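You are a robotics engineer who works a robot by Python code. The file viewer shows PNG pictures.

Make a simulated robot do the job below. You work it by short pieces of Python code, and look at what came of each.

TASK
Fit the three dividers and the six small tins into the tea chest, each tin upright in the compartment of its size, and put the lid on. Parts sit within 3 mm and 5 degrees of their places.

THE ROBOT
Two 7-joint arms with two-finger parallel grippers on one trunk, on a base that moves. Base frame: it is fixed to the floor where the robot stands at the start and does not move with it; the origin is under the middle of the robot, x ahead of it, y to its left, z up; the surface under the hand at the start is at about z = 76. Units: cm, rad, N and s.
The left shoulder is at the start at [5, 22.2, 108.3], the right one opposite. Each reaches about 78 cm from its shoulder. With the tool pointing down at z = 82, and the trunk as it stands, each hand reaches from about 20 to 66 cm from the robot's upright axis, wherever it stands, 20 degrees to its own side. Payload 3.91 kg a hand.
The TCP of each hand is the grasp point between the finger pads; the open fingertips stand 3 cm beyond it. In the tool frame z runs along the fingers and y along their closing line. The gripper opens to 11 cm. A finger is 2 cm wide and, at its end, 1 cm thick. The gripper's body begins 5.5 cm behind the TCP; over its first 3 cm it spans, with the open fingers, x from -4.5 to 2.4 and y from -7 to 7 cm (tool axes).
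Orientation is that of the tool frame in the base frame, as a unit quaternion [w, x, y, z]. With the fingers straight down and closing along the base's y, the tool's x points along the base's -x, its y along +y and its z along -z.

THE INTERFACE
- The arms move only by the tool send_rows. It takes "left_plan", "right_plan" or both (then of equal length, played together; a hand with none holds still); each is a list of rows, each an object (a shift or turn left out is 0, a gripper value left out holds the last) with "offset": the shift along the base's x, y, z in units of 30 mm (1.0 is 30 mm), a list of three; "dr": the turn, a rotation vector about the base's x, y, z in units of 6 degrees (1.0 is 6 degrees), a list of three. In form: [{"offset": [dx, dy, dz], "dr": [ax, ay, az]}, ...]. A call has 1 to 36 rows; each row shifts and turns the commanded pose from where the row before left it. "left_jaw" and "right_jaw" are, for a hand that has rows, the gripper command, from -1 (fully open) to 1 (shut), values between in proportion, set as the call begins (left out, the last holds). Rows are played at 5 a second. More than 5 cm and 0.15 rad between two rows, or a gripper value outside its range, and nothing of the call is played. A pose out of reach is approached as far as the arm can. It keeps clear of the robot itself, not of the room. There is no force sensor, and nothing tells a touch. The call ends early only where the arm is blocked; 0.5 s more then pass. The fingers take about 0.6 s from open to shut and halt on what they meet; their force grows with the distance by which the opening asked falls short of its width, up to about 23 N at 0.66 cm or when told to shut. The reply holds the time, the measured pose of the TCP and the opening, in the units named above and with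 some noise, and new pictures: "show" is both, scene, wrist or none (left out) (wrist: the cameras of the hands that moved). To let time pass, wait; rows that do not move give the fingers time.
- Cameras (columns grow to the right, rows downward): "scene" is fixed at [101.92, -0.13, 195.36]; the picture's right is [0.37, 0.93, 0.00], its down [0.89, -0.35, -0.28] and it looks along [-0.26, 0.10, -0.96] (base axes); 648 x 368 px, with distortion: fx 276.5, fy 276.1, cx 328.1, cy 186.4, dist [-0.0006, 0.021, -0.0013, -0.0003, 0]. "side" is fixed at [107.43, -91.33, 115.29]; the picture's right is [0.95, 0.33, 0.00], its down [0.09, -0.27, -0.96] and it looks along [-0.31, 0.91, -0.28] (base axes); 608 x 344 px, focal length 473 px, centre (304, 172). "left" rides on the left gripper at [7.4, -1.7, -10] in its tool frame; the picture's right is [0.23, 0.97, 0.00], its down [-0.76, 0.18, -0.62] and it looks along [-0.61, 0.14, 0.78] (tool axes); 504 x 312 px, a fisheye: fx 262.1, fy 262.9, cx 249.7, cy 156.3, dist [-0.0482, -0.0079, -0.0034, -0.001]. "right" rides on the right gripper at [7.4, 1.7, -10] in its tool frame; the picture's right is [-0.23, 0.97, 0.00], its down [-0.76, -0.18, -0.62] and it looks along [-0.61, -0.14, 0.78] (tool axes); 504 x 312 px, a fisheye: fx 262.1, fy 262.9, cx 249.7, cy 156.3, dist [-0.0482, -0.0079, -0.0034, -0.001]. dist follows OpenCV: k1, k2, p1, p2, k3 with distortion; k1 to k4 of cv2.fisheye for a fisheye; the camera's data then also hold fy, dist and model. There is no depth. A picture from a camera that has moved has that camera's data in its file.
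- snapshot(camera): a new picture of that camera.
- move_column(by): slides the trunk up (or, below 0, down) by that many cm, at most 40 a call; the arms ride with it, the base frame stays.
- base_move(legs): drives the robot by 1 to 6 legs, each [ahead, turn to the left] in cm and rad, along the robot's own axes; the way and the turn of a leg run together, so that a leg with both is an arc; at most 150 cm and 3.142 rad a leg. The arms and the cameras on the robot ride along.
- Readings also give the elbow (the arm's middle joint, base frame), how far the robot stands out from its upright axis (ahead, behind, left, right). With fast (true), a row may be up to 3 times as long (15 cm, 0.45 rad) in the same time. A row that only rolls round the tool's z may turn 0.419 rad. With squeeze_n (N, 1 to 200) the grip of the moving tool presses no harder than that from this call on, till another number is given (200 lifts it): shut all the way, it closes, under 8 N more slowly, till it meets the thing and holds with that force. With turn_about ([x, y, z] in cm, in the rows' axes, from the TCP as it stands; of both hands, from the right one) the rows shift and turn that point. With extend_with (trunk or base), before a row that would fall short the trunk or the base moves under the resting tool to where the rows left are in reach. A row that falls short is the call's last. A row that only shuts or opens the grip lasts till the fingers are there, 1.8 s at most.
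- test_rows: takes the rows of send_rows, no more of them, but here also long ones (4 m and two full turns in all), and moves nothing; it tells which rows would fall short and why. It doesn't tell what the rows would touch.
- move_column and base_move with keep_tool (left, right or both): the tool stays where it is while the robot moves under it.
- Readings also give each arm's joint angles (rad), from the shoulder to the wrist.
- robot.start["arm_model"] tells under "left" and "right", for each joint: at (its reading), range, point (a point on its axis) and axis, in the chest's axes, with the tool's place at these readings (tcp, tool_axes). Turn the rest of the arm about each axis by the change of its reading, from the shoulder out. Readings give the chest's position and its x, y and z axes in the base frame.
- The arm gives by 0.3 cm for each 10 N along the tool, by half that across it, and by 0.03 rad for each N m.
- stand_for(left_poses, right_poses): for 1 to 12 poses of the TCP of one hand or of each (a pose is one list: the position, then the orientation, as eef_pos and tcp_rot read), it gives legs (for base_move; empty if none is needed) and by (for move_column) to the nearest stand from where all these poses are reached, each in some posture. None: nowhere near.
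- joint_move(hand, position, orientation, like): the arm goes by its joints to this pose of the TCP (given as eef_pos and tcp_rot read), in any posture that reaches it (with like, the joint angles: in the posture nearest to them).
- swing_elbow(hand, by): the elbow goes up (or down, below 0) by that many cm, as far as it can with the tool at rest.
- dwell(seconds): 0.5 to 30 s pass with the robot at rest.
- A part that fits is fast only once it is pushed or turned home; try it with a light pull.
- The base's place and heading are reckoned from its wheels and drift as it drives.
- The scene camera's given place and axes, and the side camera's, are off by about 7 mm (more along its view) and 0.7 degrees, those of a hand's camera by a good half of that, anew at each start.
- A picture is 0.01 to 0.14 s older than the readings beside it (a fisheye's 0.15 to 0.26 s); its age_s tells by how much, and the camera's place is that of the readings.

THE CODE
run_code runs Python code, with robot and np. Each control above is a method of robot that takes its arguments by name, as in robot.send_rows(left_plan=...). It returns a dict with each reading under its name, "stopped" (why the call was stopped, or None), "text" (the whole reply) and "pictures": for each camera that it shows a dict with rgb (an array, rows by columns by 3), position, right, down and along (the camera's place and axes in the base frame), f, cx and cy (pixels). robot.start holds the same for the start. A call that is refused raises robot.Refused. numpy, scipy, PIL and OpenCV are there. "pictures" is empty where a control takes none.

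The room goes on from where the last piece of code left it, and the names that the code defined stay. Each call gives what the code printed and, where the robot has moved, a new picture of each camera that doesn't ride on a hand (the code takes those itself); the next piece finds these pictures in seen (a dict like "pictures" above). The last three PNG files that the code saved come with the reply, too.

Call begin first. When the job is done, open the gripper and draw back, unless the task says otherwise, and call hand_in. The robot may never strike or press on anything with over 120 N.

Request:
begin()

```text
The code runs in /workdir/runs/start0.
time: 0.0
left_eef_pos: [35.21, 27.42, 99.1]
left_tcp_rot: [0.0, 0.0, 1.0, 0.0]
left_grip_width: 10.98
left_joint angles: [-0.387, 2.217, 0.499, 2.115, 2.103, -1.297, 0.756]
left_elbow: [13.55, 45.4, 124.82]
right_eef_pos: [47.56, -2.76, 108.08]
right_tcp_rot: [-0.001, 0.0, 1.0, 0.0]
right_grip_width: 11.02
right_joint angles: [1.829, 0.178, -1.311, 1.211, -1.428, 1.943, -2.047]
right_elbow: [33.64, -25.56, 116.32]
trunk travel left (down, up): [-32.5, 15.7]
robot x, y, heading: [-0.26, -0.06, 0.006]
stands out: [52.1, 29.3, 52.9, 32.5]
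chest position: [-0.07, 0.09, 108.22]
chest axes: [[1.0, 0.0, 0.0], [0.0, 1.0, 0.0], [0.0, 0.0, 1.0]]
at 0 s; pictures: scene, side
```

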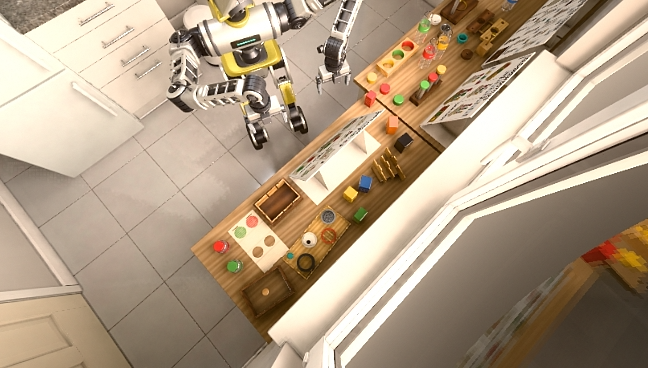

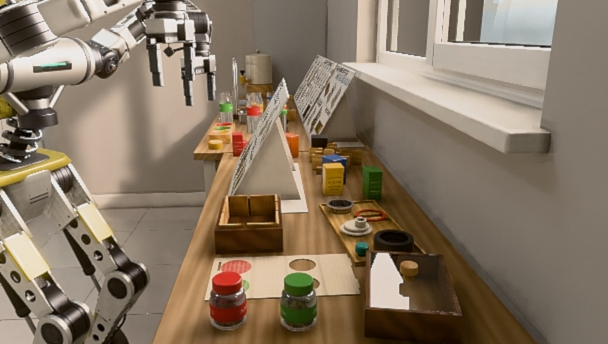

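```python
from PIL import Image
import cv2, os
print(robot.start.keys())
print(robot.start['arm_model'])
def save(p,name,scale=2,crop=None):
    im=p['rgb'] if isinstance(p,dict) else p
    if crop: im=im[crop[1]:crop[3],crop[0]:crop[2]]
    im=cv2.resize(im,None,fx=scale,fy=scale,interpolation=cv2.INTER_CUBIC)
    Image.fromarray(im).save(name)
P0=robot.start['pictures']
print({k:{a:b for a,b in v.items() if a!='rgb'} for k,v in P0.items()})
save(P0['scene'],'a.png',5,(180,80,460,345))
save(P0['side'],'b.png',3,(160,40,540,344))
r=robot.snapshot(camera='right'); print(r['text']); save(r['pictures']['right'],'c.png',2)
print({a:b for a,b in r['pictures']['right'].items() if a!='rgb'})
```

```text
dict_keys(['stopped', 'text', 'time', 'left_eef_pos', 'left_tcp_rot', 'left_grip_width', 'left_joint angles', 'left_elbow', 'right_eef_pos', 'right_tcp_rot', 'right_grip_width', 'right_joint angles', 'right_elbow', 'trunk travel left (down, up)', 'robot x, y, heading', 'stands out', 'chest position', 'chest axes', 'pictures', 'arm_model'])
{'left': {'at': [-0.38746, 2.21674, 0.49864, 2.11534, 2.10242, -1.29713, 0.7552], 'range': [[-1.15192, 2.96706], [-0.40143, 2.56563], [-2.56563, 2.56563], [0.03491, 2.51327], [-2.86234, 2.86234], [-2.00713, 2.00713], [-3.00197, 3.00197]], 'point': [[5.0, 15.78, 0.0], [5.0, 22.22, 0.0], [7.03, 29.35, 4.98], [13.68, 45.41, 16.63], [21.53, 40.4, 15.12], [35.26, 27.47, 9.83], [35.26, 27.47, 4.33]], 'axis': [[0.0, -1.0, 0.0], [0.9259, 0.0, -0.3778], [-0.2274, -0.7985, -0.5574], [0.1779, 0.5287, -0.83], [-0.7011, 0.6599, 0.2701], [-0.6853, -0.7282, 0.0001], [0.0, 0.0001, 1.0]], 'slides': [False, False, False, False, False, False, False], 'tcp': [35.26, 27.47, -9.17], 'tool_axes': [[-1.0, -0.0001, 0.0], [-0.0001, 1.0, -0.0001], [0.0, -0.0001, -1.0]]},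 'right': {'at': [1.8298, 0.1782, -1.31057, 1.21161, -1.42733, 1.94185, -2.04727], 'range': [[-1.15192, 2.96706], [-0.40143, 2.56563], [-2.56563, 2.56563], [0.03491, 2.51327], [-2.86234, 2.86234], [-2.00713, 2.00713], [-3.00197, 3.00197]], 'point': [[5.0, -15.78, 0.0], [5.0, -22.22, 0.0], [13.49, -23.81, 2.25], [33.51, -25.6, 8.08], [39.17, -18.97, 11.69], [47.54, -2.75, 18.79], [47.54, -2.75, 13.29]], 'axis': [[0.0, -1.0, 0.0], [0.256, 0.0, -0.9667], [0.9514, -0.1772, 0.252], [-0.2915, -0.2531, 0.9225], [0.4278, 0.828, 0.3624], [-0.8885, 0.459, 0.0001], [-0.0002, -0.0001, -1.0]], 'slides': [False, False, False, False, False, False, False], 'tcp': [47.54, -2.75, -0.21], 'tool_axes': [[-1.0, 0.0003, 0.0002], [0.0003, 1.0, -0.0001], [-0.0002, -0.0001, -1.0]]}}
{'scene': {'position': array([ 1.0192e+02, -1.3000e-01,  1.9536e+02]), 'right': array([0.3675, 0.93  , 0.    ]), 'down': array([ 0.8932, -0.3529, -0.2788]), 'along': array([-0.2593,  0.1024, -0.9604]), 'f': 276.5, 'cx': 328.1, 'cy': 186.4, 'fy': 276.1, 'dist': array([-0.0006,  0.021 , -0.0013, -0.0003,  0.    ]), 'model': 'radial', 'age_s': 0.048}, 'right': {'position': array([ 40.24,  -0.93, 118.12]), 'right': array([2.286e-01, 9.735e-01, 1.000e-04]), 'down': array([ 0.7627, -0.1793,  0.6215]), 'along': array([ 0.605 , -0.142 , -0.7835]), 'f': 262.1, 'cx': 249.7, 'cy': 156.3, 'fy': 262.9, 'dist': array([-0.0482, -0.0079, -0.0034, -0.001 ]), 'model': 'fisheye', 'age_s': 0.2}, 'left': {'position': array([ 27.9 ,  25.8 , 109.25]), 'right': array([-2.270e-01,  9.739e-01,  1.000e-04]), 'down': array([0.7619, 0.1775, 0.6229]), 'along': array([ 0.6066,  0.1414, -0.7823]), 'f': 262.1, 'cx': 249.7, 'cy': 156.3, 'fy': 262.9, 'dist': array([-0.0482, -0.0079, -0.0034, -0.001 ]), 'model': 'fisheye', 'age_s': 0.175}, 'side': {'position':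 array([107.43, -91.33, 115.29]), 'right': array([0.9456, 0.3255, 0.    ]), 'down': array([ 0.0924, -0.2683, -0.9589]), 'along': array([-0.3121,  0.9067, -0.2837]), 'f': 472.6, 'cx': 304.0, 'cy': 172.0, 'age_s': 0.032}}
taken
{'position': array([ 40.24,  -0.93, 118.12]), 'right': array([2.286e-01, 9.735e-01, 1.000e-04]), 'down': array([ 0.7627, -0.1793,  0.6215]), 'along': array([ 0.605 , -0.142 , -0.7835]), 'f': 262.1, 'cx': 249.7, 'cy': 156.3, 'fy': 262.9, 'dist': array([-0.0482, -0.0079, -0.0034, -0.001 ]), 'model': 'fisheye', 'age_s': 0.2}
at 0 s; pictures: a.png, b.png, c.png
```

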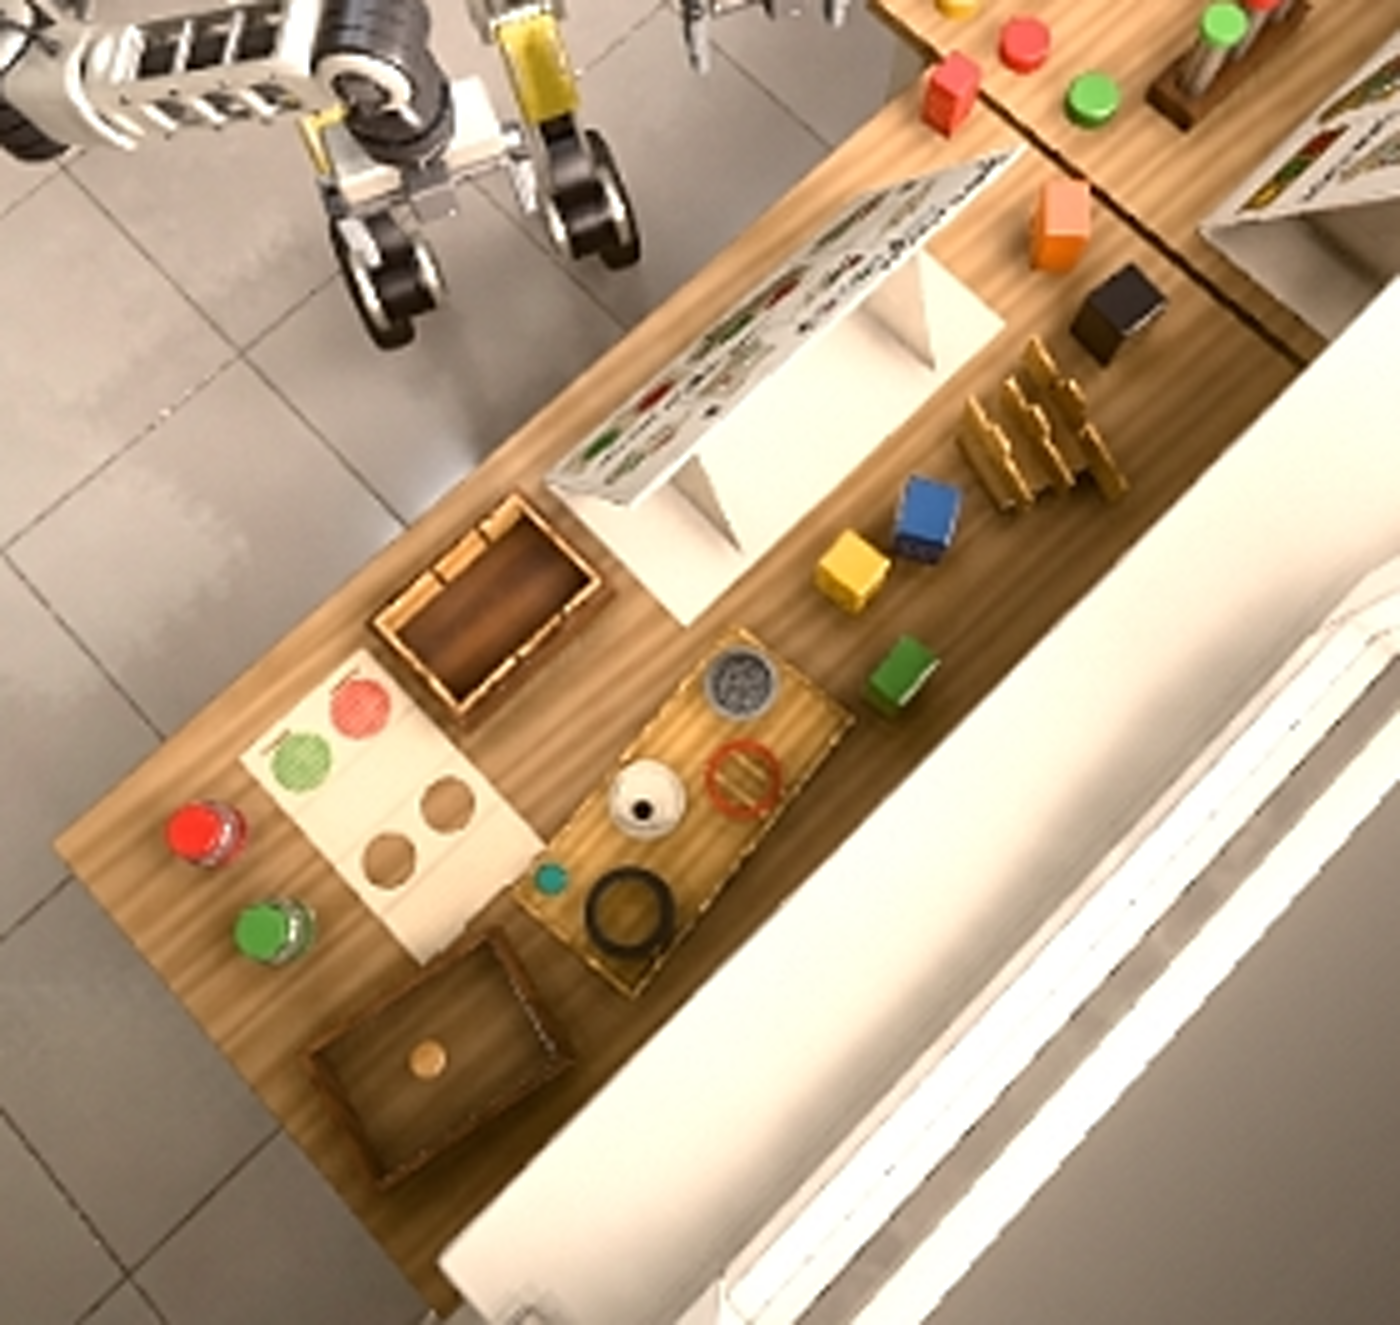

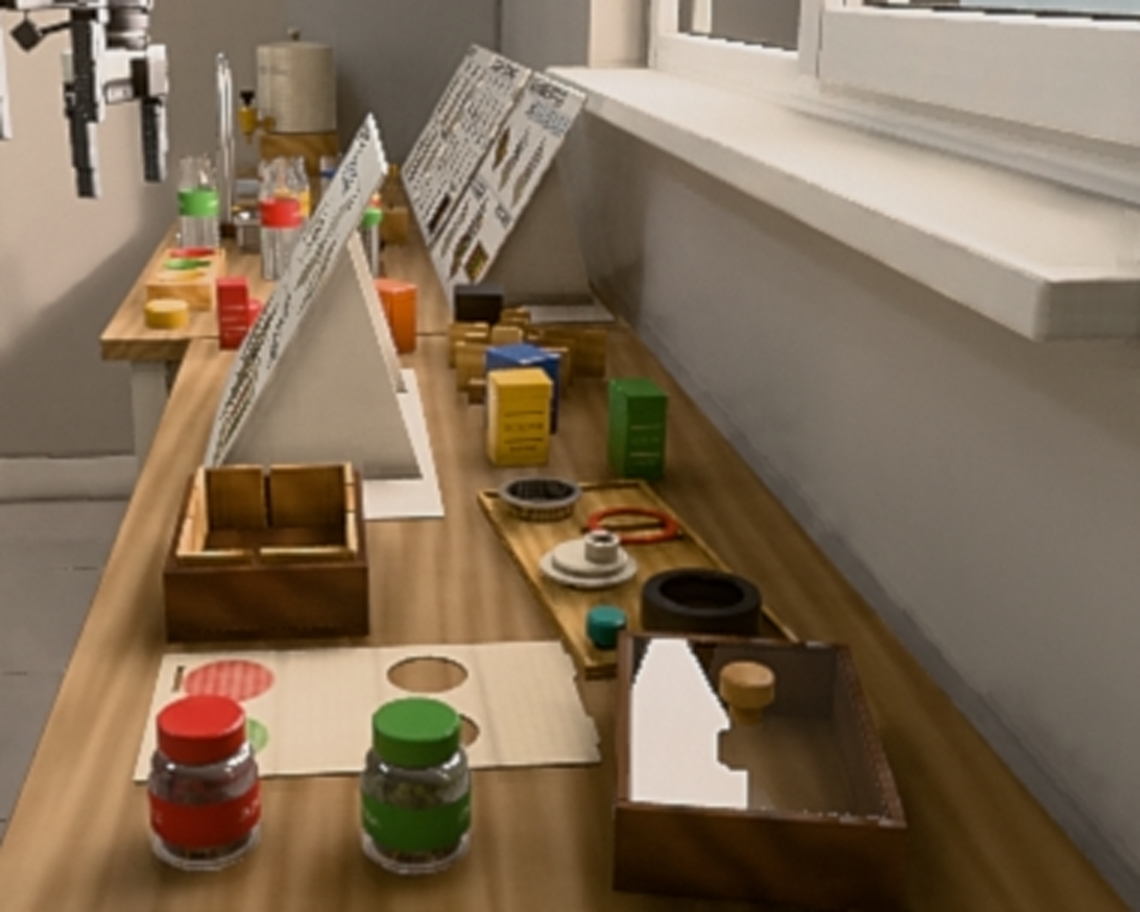

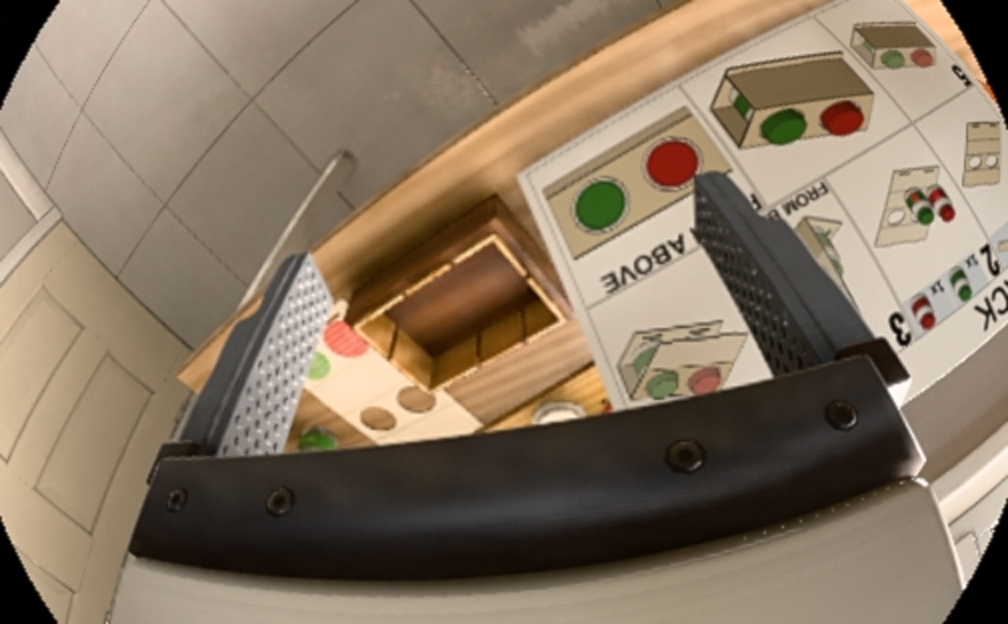

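```python
from scipy.spatial.transform import Rotation as Rot
np.set_printoptions(precision=2,suppress=True,linewidth=160)
def camR(p): return np.array([p['right'],p['down'],p['along']],float)
def Kmat(p): return np.array([[p['f'],0,p['cx']],[0,p.get('fy',p['f']),p['cy']],[0,0,1.]])
def ray(p,uv):
    uv=np.array(uv,float).reshape(-1,1,2); K=Kmat(p)
    if p.get('model')=='fisheye': n=cv2.fisheye.undistortPoints(uv,K,np.array(p['dist'],float))
    elif 'dist' in p: n=cv2.undistortPoints(uv,K,np.array(p['dist'],float))
    else: n=cv2.undistortPoints(uv,K,None)
    n=n.reshape(-1,2); d=np.c_[n,np.ones(len(n))]@camR(p)
    return d/np.linalg.norm(d,axis=1)[:,None]
def onz(p,uv,z):
    d=ray(p,uv); o=np.array(p['position'],float)
    return (o+d*((z-o[2])/d[:,2])[:,None]).squeeze()
def proj(p,X):
    X=np.array(X,float).reshape(-1,3); c=(X-np.array(p['position']))@camR(p).T
    K=Kmat(p)
    if p.get('model')=='fisheye':
        r=np.hypot(c[:,0],c[:,1]); th=np.arctan2(r,c[:,2]); k=p['dist']
        td=th*(1+k[0]*th**2+k[1]*th**4+k[2]*th**6+k[3]*th**8)
        s=td/np.maximum(r,1e-9)
        return np.c_[K[0,0]*c[:,0]*s+K[0,2],K[1,1]*c[:,1]*s+K[1,2]]
    uv,_=cv2.projectPoints(c.reshape(-1,1,3),np.zeros(3),np.zeros(3),K,np.array(p.get('dist',np.zeros(5)),float))
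    return uv.reshape(-1,2)
def tri(obs):
    A=np.zeros((3,3));b=np.zeros(3)
    for p,uv in obs:
        d=ray(p,uv)[0];M=np.eye(3)-np.outer(d,d);A+=M;b+=M@np.array(p['position'])
    X=np.linalg.solve(A,b)
    return X,[np.round(proj(p,X)[0]-np.array(uv),1) for p,uv in obs]
S=P0['scene'];D=P0['side']
sa=lambda x,y:((x+.5)/5-.5+180,(y+.5)/5-.5+80)
sb=lambda x,y:((x+.5)/3-.5+160,(y+.5)/3-.5+40)
for n,a,b in [('redjar',(192,833),(201,712)),('greenjar',(257,931),(416,716)),('knob',(427,1058),(747,673)),('yellow',(853,562),(519,374)),('green',(908,669),(637,386)),('blue',(928,509),(522,352)),('chest c0',(375,624),(178,555)),('chest c1',(459,707),(356,552)),('chest c2',(599,577),(351,466)),('chest c3',(517,496),(198,467)),('paper',(422,963),(599,759)),('paper2',(240,757),(135,778)),('easel base',(686,625),(443,516)),('red',(952,77),(232,281)),('orange',(1064,205),(395,285)),('black',(1132,296),(478,288)),('easeltop',(628,503),(371,113))]:
    print(n,*tri([(S,sa(*a)),(D,sb(*b))]))
def ortho(p,z,x0,x1,y0,y1,ppc=10):
    # picture: up=+x, left=+y
    xs=x1-np.arange(int((x1-x0)*ppc))/ppc; ys=y1-np.arange(int((y1-y0)*ppc))/ppc
    Y,X=np.meshgrid(ys,xs)
    uv=proj(p,np.c_[X.ravel(),Y.ravel(),np.full(X.size,z)]).reshape(X.shape+(2,)).astype(np.float32)
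    return cv2.remap(p['rgb'],uv[...,0],uv[...,1],cv2.INTER_CUBIC)
im=ortho(S,76,20,130,-70,70,9)
for x in range(20,131,10):
    cv2.line(im,(0,int((130-x)*9)),(im.shape[1],int((130-x)*9)),(0,255,255),1);cv2.putText(im,str(x),(2,int((130-x)*9)-2),0,.5,(0,0,255),2)
for y in range(-70,71,10):
    cv2.line(im,(int((70-y)*9),0),(int((70-y)*9),im.shape[0]),(0,255,255),1);cv2.putText(im,str(y),(int((70-y)*9)+2,15),0,.5,(0,0,255),2)
save(im,'a.png',1)
save(P0['left'],'b.png',2)
```

```text
redjar [ 78.08 -38.45  82.16] [array([-0.6, -0.7]), array([2.4, 0.6])]
greenjar [ 87.53 -35.57  82.22] [array([-0.2, -0.3]), array([0.9, 0.2])]
knob [101.49 -26.03  82.14] [array([-0. , -0.1]), array([ 0.2, -0. ])]
yellow [77.14 19.49 83.34] [array([-0.3, -0.4]), array([0.9, 0.1])]
green [87.09 20.22 83.03] [array([-0.4, -0.6]), array([1.2, 0.1])]
blue [75.19 27.27 83.17] [array([-0.2, -0.3]), array([0.6, 0.1])]
chest c0 [ 66.66 -19.88  81.12] [array([-0.7, -0.7]), array([2.1, 0.6])]
chest c1 [ 76.27 -15.39  80.96] [array([-0.1, -0.1]), array([0.3, 0. ])]
chest c2 [70.03 -0.76 81.07] [array([-0.2, -0.2]), array([0.4, 0.1])]
chest c3 [60.23 -5.05 81.17] [array([-0.8, -0.8]), array([2.2, 0.6])]
paper [ 94.2  -25.63  75.67] [array([-0.1, -0.2]), array([0.6, 0.1])]
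paper2 [ 72.06 -35.11  75.54] [array([-0.4, -0.5]), array([1.7, 0.4])]
easel base [75.37  4.84 75.76] [array([-0.3, -0.4]), array([1. , 0.2])]
red [37.07 46.28 83.19] [array([-0.5, -0.6]), array([1.1, 0.3])]
orange [53.88 50.39 83.31] [array([0.5, 0.7]), array([-1.1, -0.4])]
black [63.51 52.12 83.12] [array([-0.4, -0.6]), array([1. , 0.2])]
easeltop [ 71.71   2.62 105.9 ] [array([-2.2, -2.7]), array([5.4, 1.6])]
at 0 s; pictures: a.png, b.png
```

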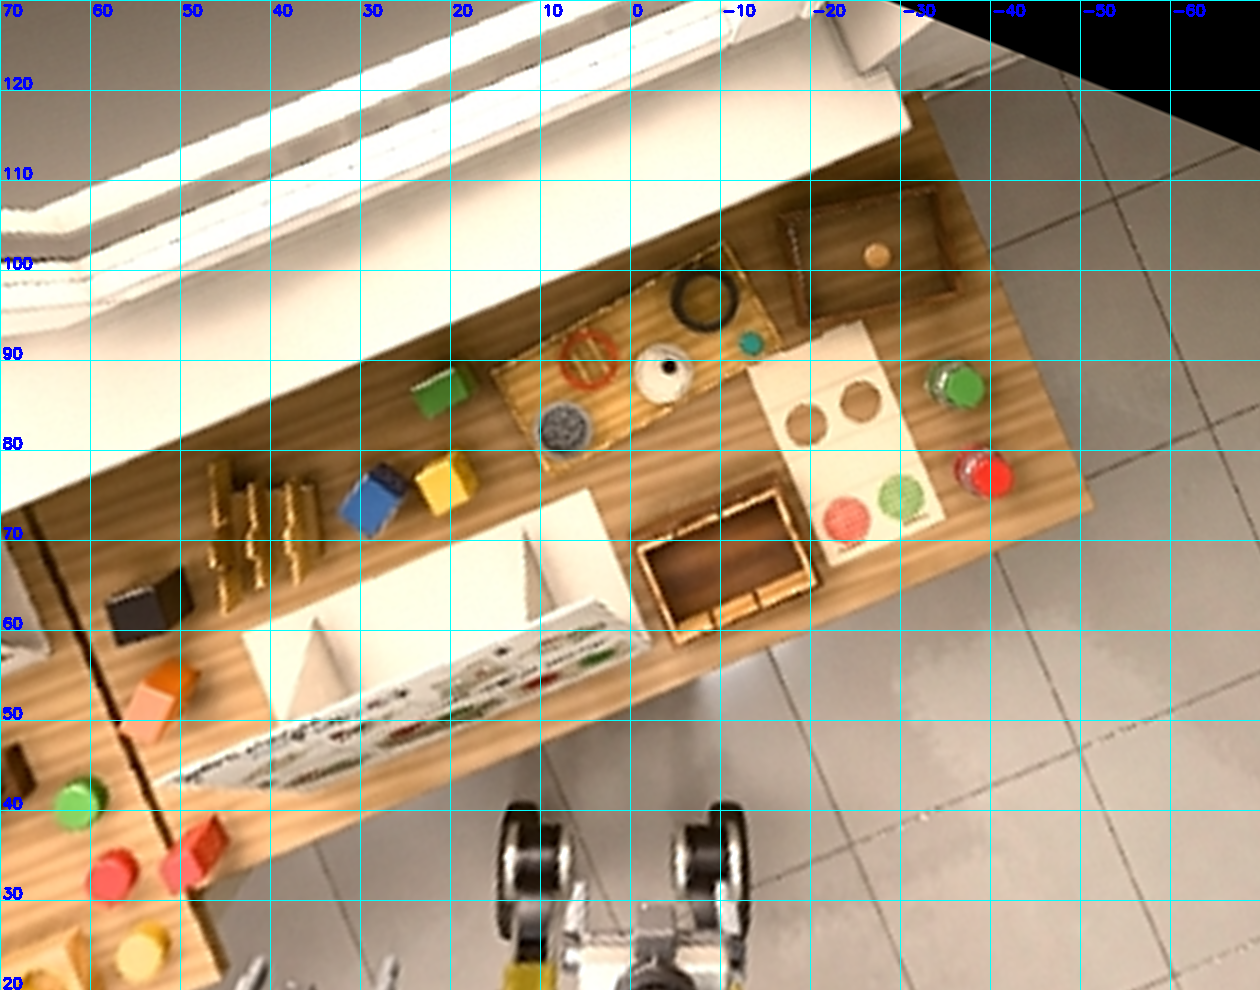

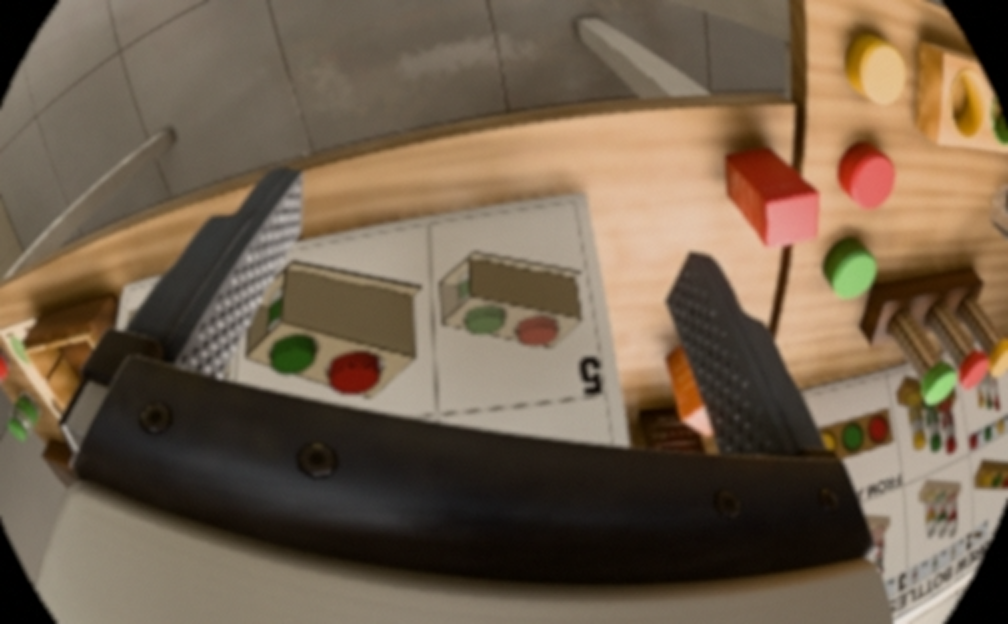

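```python
import time
save(S,'a.png',4,(150,0,420,170))
save(D,'b.png',3,(0,0,300,344))
save(S,'c.png',5,(270,40,500,230))
import inspect
print([m for m in dir(robot) if not m.startswith('_')])
for m in ['send_rows','test_rows','joint_move','base_move','move_column','stand_for','swing_elbow','dwell','snapshot']:
    try: print(m,inspect.signature(getattr(robot,m)))
    except Exception as e: print(m,e)
```

```text
['Refused', 'start']
send_rows (**given)
test_rows (**given)
joint_move (**given)
base_move (**given)
move_column (**given)
stand_for (**given)
swing_elbow (**given)
dwell (**given)
snapshot (**given)
at 0 s; pictures: a.png, b.png, c.png
```

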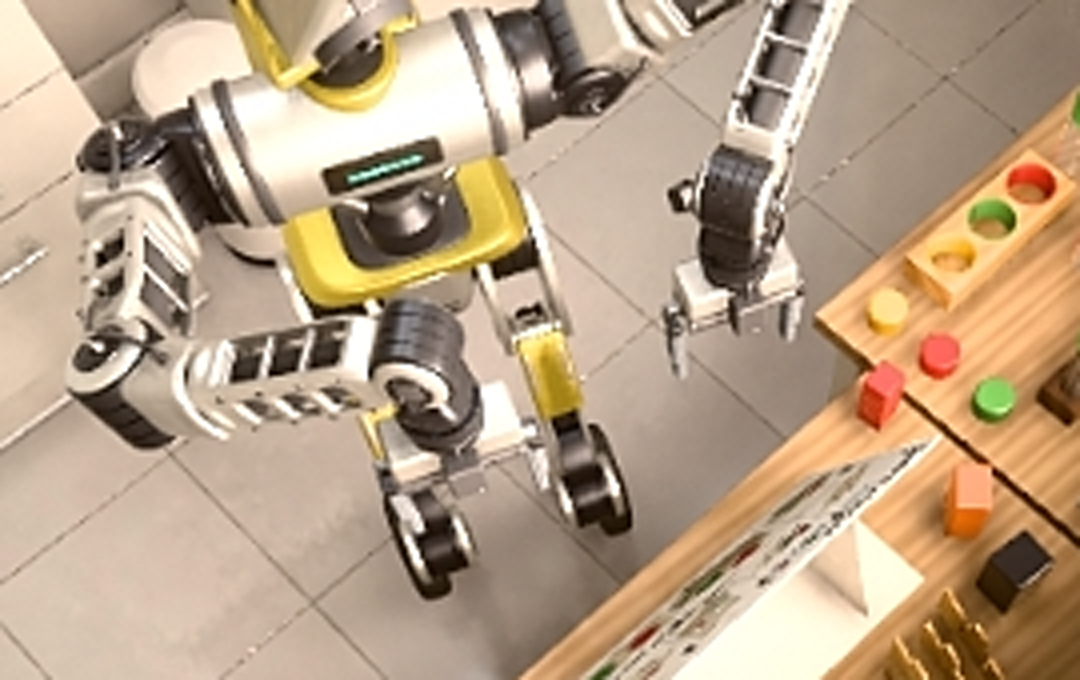

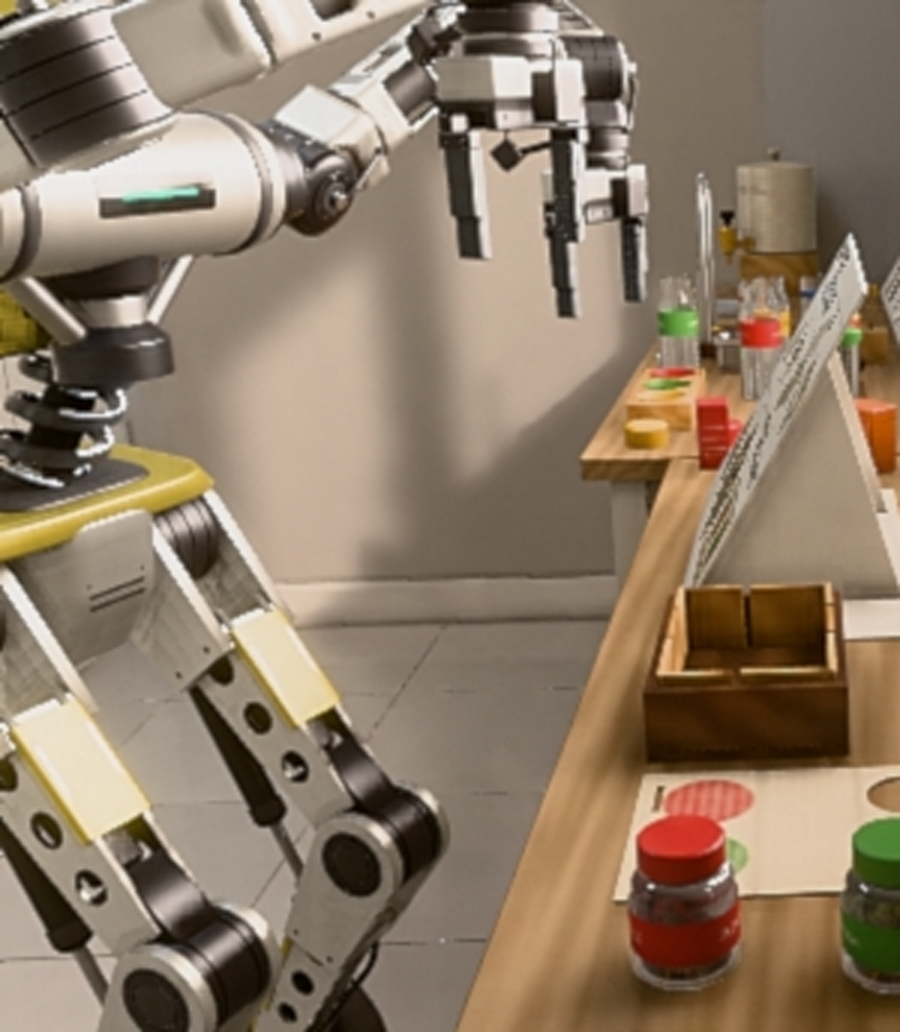

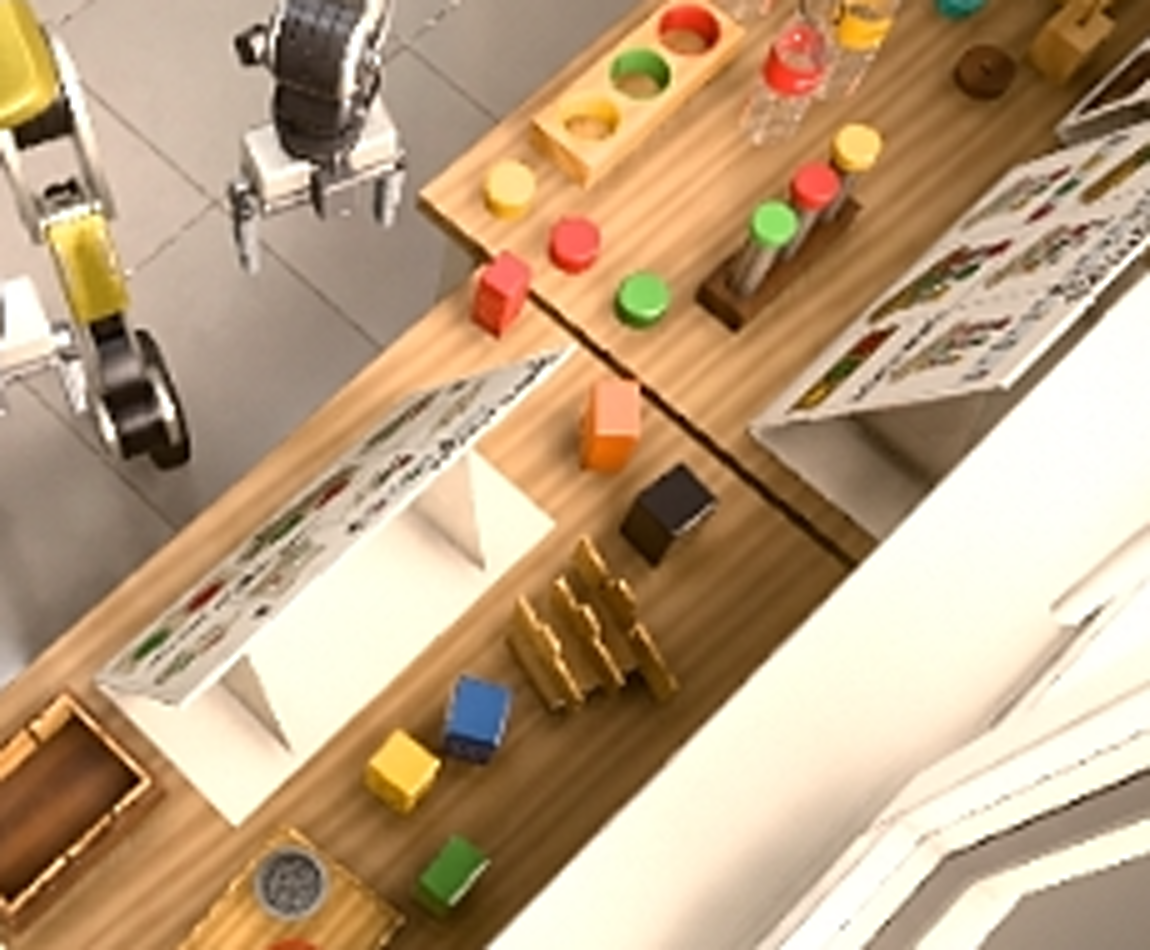

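```python
TH=np.radians(23.5)
U=np.array([np.cos(TH),np.sin(TH),0]);V=np.array([-np.sin(TH),np.cos(TH),0]);Z=np.array([0,0,1.])
C2B=np.array([U,V,Z]).T
def uvz(X): return np.array(X)@C2B
def xyz(W): return np.array(W,float)@C2B.T
sc=lambda x,y:((x+.5)/5-.5+270,(y+.5)/5-.5+40)
s4=lambda x,y:((x+.5)/4-.5+150,(y+.5)/4-.5)
s3=lambda x,y:((x+.5)/3-.5,(y+.5)/3-.5)
for n,a,b in [('easel topR',sa(628,503),sb(386,167)),('easel topL',sa(1023,148),sb(371,113)),('easel botR',sa(548,486),sb(205,467)),('sill corner top',sa(440,1260),sb(1043,281)),('Lknee',s4(590,470),s3(385,845)),('Rknee',s4(425,530),s3(190,985)),('table2 corner',sc(420,192),sb(101,341)),('hipL',s4(525,245),s3(213,482)),('lidc',sa(305,1058),sb(615,803)),('lidc2',sa(382,1187),sb(905,822)),('lidc3',sa(575,1060),sb(849,645)),('lidc4',sa(497,930),sb(618,633))]:
    X,e=tri([(S,a),(D,b)]);print(n,X,uvz(X),e)
for n,a in [('edge',sa(55,848)),('edge',sa(918,82)),('edge',sa(400,530)),('back',sa(440,1310))]:
    print(n,uvz(onz(S,a,75.7)))
for a in [sa(440,1260),sa(1400,265),sa(900,790)]:
    print('sill',uvz(onz(S,a,103)))
```

```text
easel topR [ 71.57   3.07 102.38] [ 66.86 -25.73 102.38] [array([-0.3, -0.3]), array([0.7, 0.2])]
easel topL [ 55.83  40.83 102.4 ] [ 67.48  15.18 102.4 ] [array([-0.6, -0.7]), array([1.1, 0.3])]
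easel botR [59.68 -2.37 80.13] [ 53.78 -25.97  80.13] [array([-1.2, -1.4]), array([3.4, 1. ])]
sill corner top [112.88 -24.19 102.39] [ 93.87 -67.19 102.39] [array([0. , 0.1]), array([-0.2, -0. ])]
Lknee [11.85 15.2  40.96] [16.93  9.22 40.96] [array([0.9, 0.9]), array([-2.5, -0.8])]
Rknee [ 13.06 -11.72  42.08] [  7.3  -15.95  42.08] [array([1.1, 1. ]), array([-3.5, -1.1])]
table2 corner [20.19 45.9  75.08] [36.82 34.04 75.08] [array([-0.5, -0.6]), array([1. , 0.4])]
hipL [-0.85 14.02 78.59] [ 4.81 13.19 78.59] [array([-1.4, -1.3]), array([3. , 1.3])]
lidc [ 97.46 -35.58  79.59] [ 75.18 -71.49  79.59] [array([-0.6, -1.2]), array([3.9, 0.6])]
lidc2 [109.21 -32.69  79.45] [ 87.12 -73.53  79.45] [array([0.1, 0.3]), array([-1. , -0.1])]
lidc3 [105.94 -15.85  79.62] [ 90.84 -56.78  79.62] [array([0. , 0.1]), array([-0.1, -0. ])]
lidc4 [ 93.91 -18.46  79.57] [ 78.76 -54.38  79.57] [array([-0.5, -1. ]), array([2.6, 0.4])]
edge [ 47.36 -76.76  75.7 ]
edge [48.13 29.33 75.7 ]
edge [ 46.76 -37.73  75.7 ]
back [ 96.59 -77.07  75.7 ]
sill [ 93.84 -67.   103.  ]
sill [ 94.18  26.99 103.  ]
sill [ 94.29 -26.92 103.  ]
at 0 s; pictures: none, as the robot has not moved
```

```python
AM=robot.start['arm_model']
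from scipy.optimize import least_squares
def rodr(a,t):
    a=np.array(a,float);a=a/np.linalg.norm(a);K=np.array([[0,-a[2],a[1]],[a[2],0,-a[0]],[-a[1],a[0],0]])
    return np.eye(3)+np.sin(t)*K+(1-np.cos(t))*K@K
def fk(q,h='right'):
    m=AM[h];R=np.eye(3);t=np.zeros(3);pts=[];axs=[]
    for i in range(7):
        p=np.array(m['point'][i]);pts.append(R@p+t);axs.append(R@np.array(m['axis'][i]))
        Ri=rodr(m['axis'][i],q[i]-m['at'][i]);t=t+R@(p-Ri@p);R=R@Ri
    return R@np.array(m['tcp'])+t,R@np.array(m['tool_axes']).T,np.array(pts),np.array(axs)
def Rz(a): return rodr([0,0,1],a)
RD=np.diag([-1.,1,-1])
def Rtool(yaw_deg,tilt=0,side=0):
    # yaw relative to the counter frame (0: camera on the robot side, closing along counter); tilt>0: fingers point away from the camera side
    return Rz(TH+np.radians(yaw_deg))@rodr([0,1,0],-np.radians(tilt))@rodr([1,0,0],np.radians(side))@RD
def seg_easel(P):
    # distance of points (uvz) to easel (board + back), rough
    a=np.array([52.0,76.]);b=np.array([67.3,102.6]);w=P[:,[0,2]]
    s=np.clip((w-a)@(b-a)/((b-a)@(b-a)),0,1);d=np.linalg.norm(w-a-s[:,None]*(b-a),axis=1)
    dv=np.maximum(0,np.maximum(-26.2-P[:,1],P[:,1]-15.7))
    return np.hypot(d,dv)
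def d_sill(P):
    return np.hypot(np.maximum(0,93.8-P[:,0]),np.maximum(0,P[:,2]-103))
def armclear(pts_w):
    s=np.linspace(0,1,12)[:,None]
    up=uvz(pts_w[1]+(pts_w[3]-pts_w[1])*s);fo=uvz(pts_w[3]+(pts_w[5]-pts_w[3])*s)
    return min(seg_easel(up).min(),seg_easel(fo).min())-5
def ik(p,R,chest,Rc,q0,h='right',elbow_up=0.0,it=60):
    q=np.array(q0,float);rg=np.array(AM[h]['range'])
    pl=Rc.T@(p-chest);Rl=Rc.T@R
    for k in range(it):
        t,Rt,pts,ax=fk(q,h)
        e=np.r_[(pl-t)/20,Rot.from_matrix(Rl@Rt.T).as_rotvec()]
        J=np.r_[np.cross(ax,t-pts).T/20,ax.T]
        dq=J.T@np.linalg.solve(J@J.T+1e-3*np.eye(6),e)
        n=np.abs(dq).max()
        if n>.4:dq*=.4/n
        q=np.clip(q+dq,rg[:,0]+.03,rg[:,1]-.03)
        if np.abs(e).max()<5e-4: return q,True
    return q,False
rng=np.random.default_rng(0)
def best(pu,R,stand,n=25,h='right'):
    u,v,hd,z=stand;chest=xyz([u,v,z]);Rc=Rz(TH+np.radians(hd));rg=np.array(AM[h]['range']);out=[]
    for k in range(n):
        q,ok=ik(xyz(pu),R,chest,Rc,rng.uniform(rg[:,0],rg[:,1]),h,it=40)
        if ok:
            pts=fk(q,h)[2]@Rc.T+chest
            out.append((armclear(pts),np.minimum(q-rg[:,0],rg[:,1]-q).min(),q,uvz(pts[3])))
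    out.sort(key=lambda o:-min(o[0],6)-10*min(o[1],.4))
    return out
T={'chest':([58.5,-36.6,82],0),'chestup':([58.5,-36.6,110],0),'div':([81,8.4,82],-20),'divup':([81,8.4,112],-20),'black':([79,22.5,84],0),'orange':([69.5,24.8,84],0),'red':([52.4,27.7,84],0),'green':([88,-16,84],0),'yellow':([78.5,-12.8,84],0)}
t0=time.time()
for stand in [(27,6,30,121),(30,5,15,121),(32,10,0,121)]:
    print(stand)
    for k,(pu,yaw) in T.items():
        o=best(pu,Rtool(yaw),stand,20)
        print('  ',k,len(o),*(o[0] if o else []))
print(time.time()-t0)
```

```text
(27, 6, 30, 121)
   chest 10 7.443723003134476 0.5734468066792324 [-0.08  1.94 -1.48  1.94  0.19 -0.    1.93] [ 57.45 -34.96 129.81]
   chestup 4 24.637594137637585 0.36569986012640054 [2.29 0.34 1.37 2.15 1.01 1.17 1.23] [ 65.94 -10.7  139.37]
   div 8 5.86713256024124 0.5542642041977777 [ 1.41  0.69 -2.01  1.39  1.53 -1.01  1.61] [ 71.68 -14.26 116.28]
   divup 4 13.724182653446412 0.09457317563323264 [ 1.56  0.8  -1.22  1.57 -1.58  1.91 -1.5 ] [ 71.57 -17.13 121.36]
   black 5 4.7152291828588435 0.6592175859472995 [ 1.38  0.29 -1.91  1.06 -1.54  1.14 -1.83] [ 70.41  -2.37 114.89]
   orange 9 0.3625161489782025 0.511343533706559 [ 1.47  0.22 -2.05  1.35  1.58 -1.06  1.68] [ 70.13  -0.36 117.15]
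   red 6 6.014876215765707 0.349203592462366 [ 1.48 -0.05 -2.09  1.6  -1.69  1.06 -0.91] [ 66.27   6.8  117.29]
   green 9 6.157086764514146 0.458461960211364 [ 1.22  1.22 -1.71  1.29 -1.56  1.08 -2.54] [ 65.85 -28.67 116.51]
   yellow 10 4.3236522233625045 0.22630692118516899 [ 1.57 -0.18  2.2   1.76 -1.44 -0.95 -1.11] [ 66.27   7.16 119.91]
(30, 5, 15, 121)
   chest 17 7.4454564467568805 0.473510426667342 [ 0.81  1.83 -1.8   2.03 -1.92  0.64 -2.53] [ 43.86 -44.6  124.57]
   chestup 4 24.708619717020788 0.2696745087379968 [ 2.47 -0.01  1.74  2.24  0.84  0.97  1.48] [ 59.18 -12.   144.1 ]
   div 5 5.927115368388421 0.2383494606847072 [ 1.55  0.18 -2.33  1.18  1.9  -0.87  1.5 ] [ 70.09 -11.31 119.06]
   divup 4 15.038899349847231 0.14766497154747293 [ 1.62  0.39 -1.3   1.37 -1.59  1.86 -1.55] [ 70.28 -17.14 122.82]
   black 8 3.3447698192943456 0.15700054602902153 [ 1.43 -0.24 -2.26  0.66 -1.1   1.08 -2.05] [ 65.44   0.48 115.86]
   orange 6 0.6629051852582073 0.12426631543188749 [ 1.56 -0.28 -2.31  1.06 -1.17  0.94 -1.67] [ 65.35   1.36 119.35]
   red 4 3.2420091851614146 0.13213008233388135 [ 0.73 -0.27 -1.41  1.37  0.69 -1.72  1.76] [ 56.45  -0.76 100.26]
   green 6 8.518468009876162 0.287801751976839 [ 1.58  0.75 -2.28  1.19 -1.26  0.93 -2.54] [ 67.62 -27.69 119.8 ]
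   yellow 5 2.757510727802254 0.7066161367365449 [ 1.33  0.99 -1.86  1.68  1.37 -1.11  1.02] [ 63.51 -33.64 116.23]
(32, 10, 0, 121)
   chest 10 7.44457447673318 0.6501485037926134 [-0.24  1.64 -0.56  1.86  1.37 -0.79  0.36] [ 38.86 -41.98 121.47]
   chestup 5 24.709362444266628 0.11109301319958531 [ 1.73  1.83 -1.41  2.06 -1.45  1.86 -2.89] [ 31.36 -41.5  120.44]
   div 10 3.9827988165030366 0.3784324900463387 [ 1.46  0.02 -2.19  1.06  1.8  -0.98  1.36] [ 66.48 -11.06 116.63]
   divup 3 18.022534190191518 0.2604061671425677 [ 1.72  0.19 -1.46  1.26 -1.47  1.75 -1.7 ] [ 66.22 -15.85 125.75]
   black 0
   orange 6 -0.6898838357686667 0.06885981742853764 [ 1.39 -0.33 -2.03  1.07  1.61 -1.14  1.43] [ 63.92  -0.82 115.09]
   red 0
   green 10 3.508369773793884 0.8159597600506514 [ 1.31  0.52 -1.74  0.92  1.57 -1.19  0.43] [ 62.81 -25.24 113.68]
   yellow 10 2.4369852875441307 0.5287668507633843 [ 1.47  0.7  -2.04  1.52 -1.63  1.04 -2.29] [ 60.66 -30.08 117.73]
21.92674732208252
at 0 s; pictures: none, as the robot has not moved
```

```python
ST={}
def upd(r):
    ST.update({k:v for k,v in r.items() if k not in('pictures','text')})
    if r.get('stopped'): print('STOPPED:',r['stopped'],'|',r['text'][:400])
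    return r
upd(robot.start)
def q2R(q): return Rot.from_quat([q[1],q[2],q[3],q[0]]).as_matrix()
def R2q(R):
    x,y,z,w=Rot.from_matrix(R).as_quat();return [float(w),float(x),float(y),float(z)]
def pose(h='right'): return np.array(ST[h+'_eef_pos'],float),q2R(ST[h+'_tcp_rot'])
def mkrows(dp,dR,step=2.5,astep=0.1,n=None):
    rv=Rot.from_matrix(dR).as_rotvec()
    n=n or max(1,int(np.ceil(max(np.linalg.norm(dp)/step,np.linalg.norm(rv)/astep))))
    return [{'offset':[float(a) for a in np.array(dp)/n/3],'dr':[float(a) for a in rv/n/np.radians(6)]} for i in range(n)]
r=upd(robot.move_column(by=13));print(r['text'])
rows=mkrows([-17,15,-4],np.eye(3))
print(robot.test_rows(left_plan=rows)['text'])
r=upd(robot.send_rows(left_plan=rows));print(r['text'])
tgt=xyz([27,6,0]);print(tgt)
```

```text
time: 2.2
left_eef_pos: [35.22, 27.54, 111.95]
left_tcp_rot: [0.0, 0.0, 1.0, 0.0]
left_grip_width: 10.98
left_joint angles: [-0.389, 2.217, 0.499, 2.114, 2.103, -1.299, 0.756]
left_elbow: [13.38, 45.44, 137.72]
right_eef_pos: [47.58, -2.79, 121.1]
right_tcp_rot: [-0.001, 0.0, 1.0, 0.0]
right_grip_width: 11.02
right_joint angles: [1.831, 0.176, -1.311, 1.21, -1.426, 1.943, -2.047]
right_elbow: [33.34, -25.54, 129.38]
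trunk travel left (down, up): [-45.5, 2.7]
robot x, y, heading: [-0.26, -0.06, 0.006]
stands out: [52.1, 29.3, 52.9, 32.5]
chest position: [-0.03, 0.16, 121.14]
chest axes: [[1.0, 0.0, -0.0001], [0.0, 1.0, -0.0001], [0.0001, 0.0001, 1.0]]
every row is in reach
time: 4.8
left_eef_pos: [18.26, 42.46, 108.07]
left_tcp_rot: [0.001, 0.0, 1.0, -0.001]
left_grip_width: 10.98
left_joint angles: [0.906, 2.342, -0.981, 2.403, 1.936, -1.295, 0.145]
left_elbow: [-10.05, 44.81, 134.31]
right_eef_pos: [47.59, -2.79, 121.09]
right_tcp_rot: [-0.001, 0.0, 1.0, 0.0]
right_grip_width: 11.02
right_joint angles: [1.829, 0.178, -1.311, 1.211, -1.428, 1.943, -2.047]
right_elbow: [33.62, -25.55, 129.48]
left joints allow a turn about the tool's z of: [3.142, -2.967]
trunk travel left (down, up): [-45.5, 2.7]
robot x, y, heading: [-0.26, -0.06, 0.006]
stands out: [52.2, 29.3, 51.6, 32.5]
chest position: [-0.02, 0.02, 121.3]
chest axes: [[1.0, 0.0, -0.0002], [0.0, 1.0, -0.0001], [0.0002, 0.0001, 1.0]]
[22.37 16.27  0.  ]
at 5 s; pictures: scene, side
```

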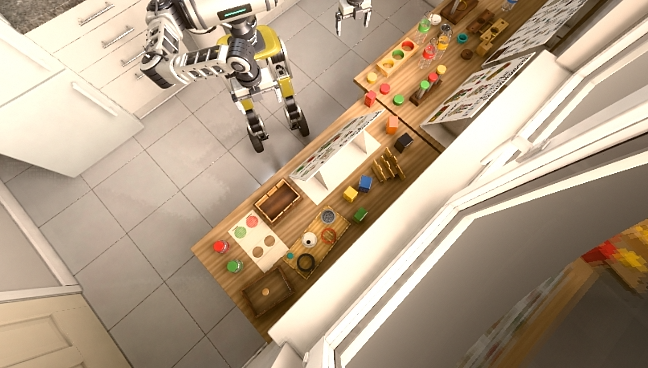

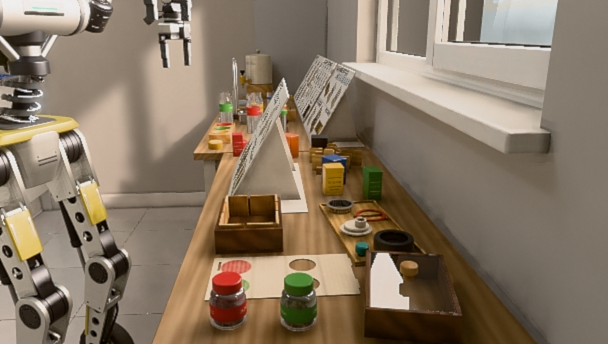

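```python
x,y,h=ST['robot x, y, heading']
a=np.arctan2(tgt[1]-y,tgt[0]-x);d=np.hypot(tgt[0]-x,tgt[1]-y);print(a,d)
r=upd(robot.base_move(legs=[[0,float(a-h)],[float(d-6),0]]));print(r['text'])
```

```text
0.6250797269030306 27.904387765837033
time: 8.5
left_eef_pos: [7.53, 57.86, 108.1]
left_tcp_rot: [0.0, -0.306, 0.952, 0.0]
left_grip_width: 10.98
left_joint angles: [0.904, 2.34, -0.979, 2.405, 1.934, -1.295, 0.15]
left_elbow: [-16.16, 43.64, 134.08]
right_eef_pos: [57.74, 38.35, 121.06]
right_tcp_rot: [0.0, -0.306, 0.952, 0.0]
right_grip_width: 11.02
right_joint angles: [1.831, 0.176, -1.311, 1.211, -1.428, 1.943, -2.047]
right_elbow: [59.53, 11.59, 129.22]
trunk travel left (down, up): [-45.5, 2.8]
robot x, y, heading: [17.67, 12.89, 0.621]
stands out: [52.2, 29.3, 51.6, 32.5]
chest position: [17.55, 12.81, 121.2]
chest axes: [[0.8124, 0.5831, -0.0004], [-0.5831, 0.8124, 0.0], [0.0003, 0.0002, 1.0]]
at 8 s; pictures: scene, side
```

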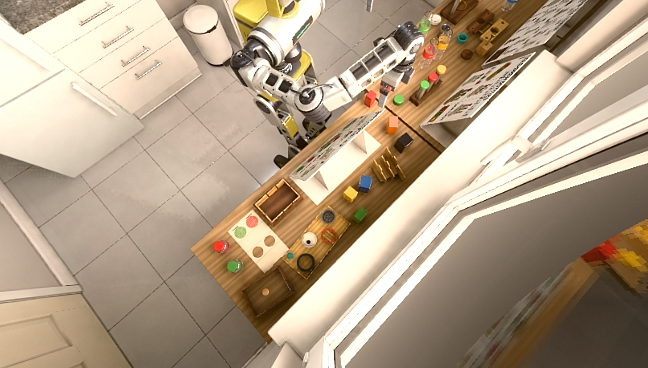

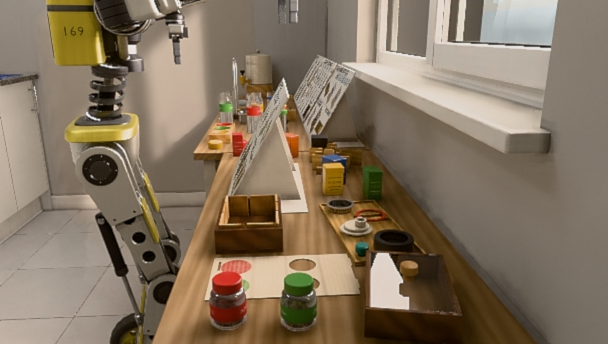

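```python
r=upd(robot.base_move(legs=[[8,0],[0,float(np.radians(53.5)-0.621)]]));print(r['text'])
print(uvz(ST['chest position']),uvz(ST['right_eef_pos']))
r=robot.snapshot(camera='right');save(r['pictures']['right'],'a.png',2)
```

```text
STOPPED: stopped in leg 1: the robot was blocked (the scanner: something stands in the base's way); the commanded pose is now the measured one | time: 12.3
left_eef_pos: [12.29, 61.17, 108.14]
left_tcp_rot: [0.0, -0.306, 0.952, 0.0]
left_grip_width: 10.98
left_joint angles: [0.904, 2.34, -0.979, 2.405, 1.934, -1.295, 0.15]
left_elbow: [-11.91, 47.04, 134.11]
right_eef_pos: [62.41, 41.66, 121.03]
right_tcp_rot: [0.0, -0.306, 0.952, 0.0]
right_grip_width: 11.02
right_joint angles: [1.829, 0.178, -1.311, 1.211, -1.428, 1.943, -2.047]
right_el
time: 12.3
left_eef_pos: [12.29, 61.17, 108.14]
left_tcp_rot: [0.0, -0.306, 0.952, 0.0]
left_grip_width: 10.98
left_joint angles: [0.904, 2.34, -0.979, 2.405, 1.934, -1.295, 0.15]
left_elbow: [-11.91, 47.04, 134.11]
right_eef_pos: [62.41, 41.66, 121.03]
right_tcp_rot: [0.0, -0.306, 0.952, 0.0]
right_grip_width: 11.02
right_joint angles: [1.829, 0.178, -1.311, 1.211, -1.428, 1.943, -2.047]
right_elbow: [64.18, 14.96, 129.61]
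trunk travel left (down, up): [-45.5, 2.8]
robot x, y, heading: [22.03, 16.1, 0.629]
stands out: [52.1, 29.3, 51.6, 32.5]
chest position: [22.22, 16.18, 121.26]
chest axes: [[0.8122, 0.5834, 0.0], [-0.5834, 0.8122, 0.0], [0.0, 0.0, 1.0]]
stopped in leg 1: the robot was blocked (the scanner: something stands in the base's way); the commanded pose is now the measured one
[ 26.83   5.98 121.26] [ 73.85  13.32 121.03]
at 12 s; pictures: scene, side, a.png
```

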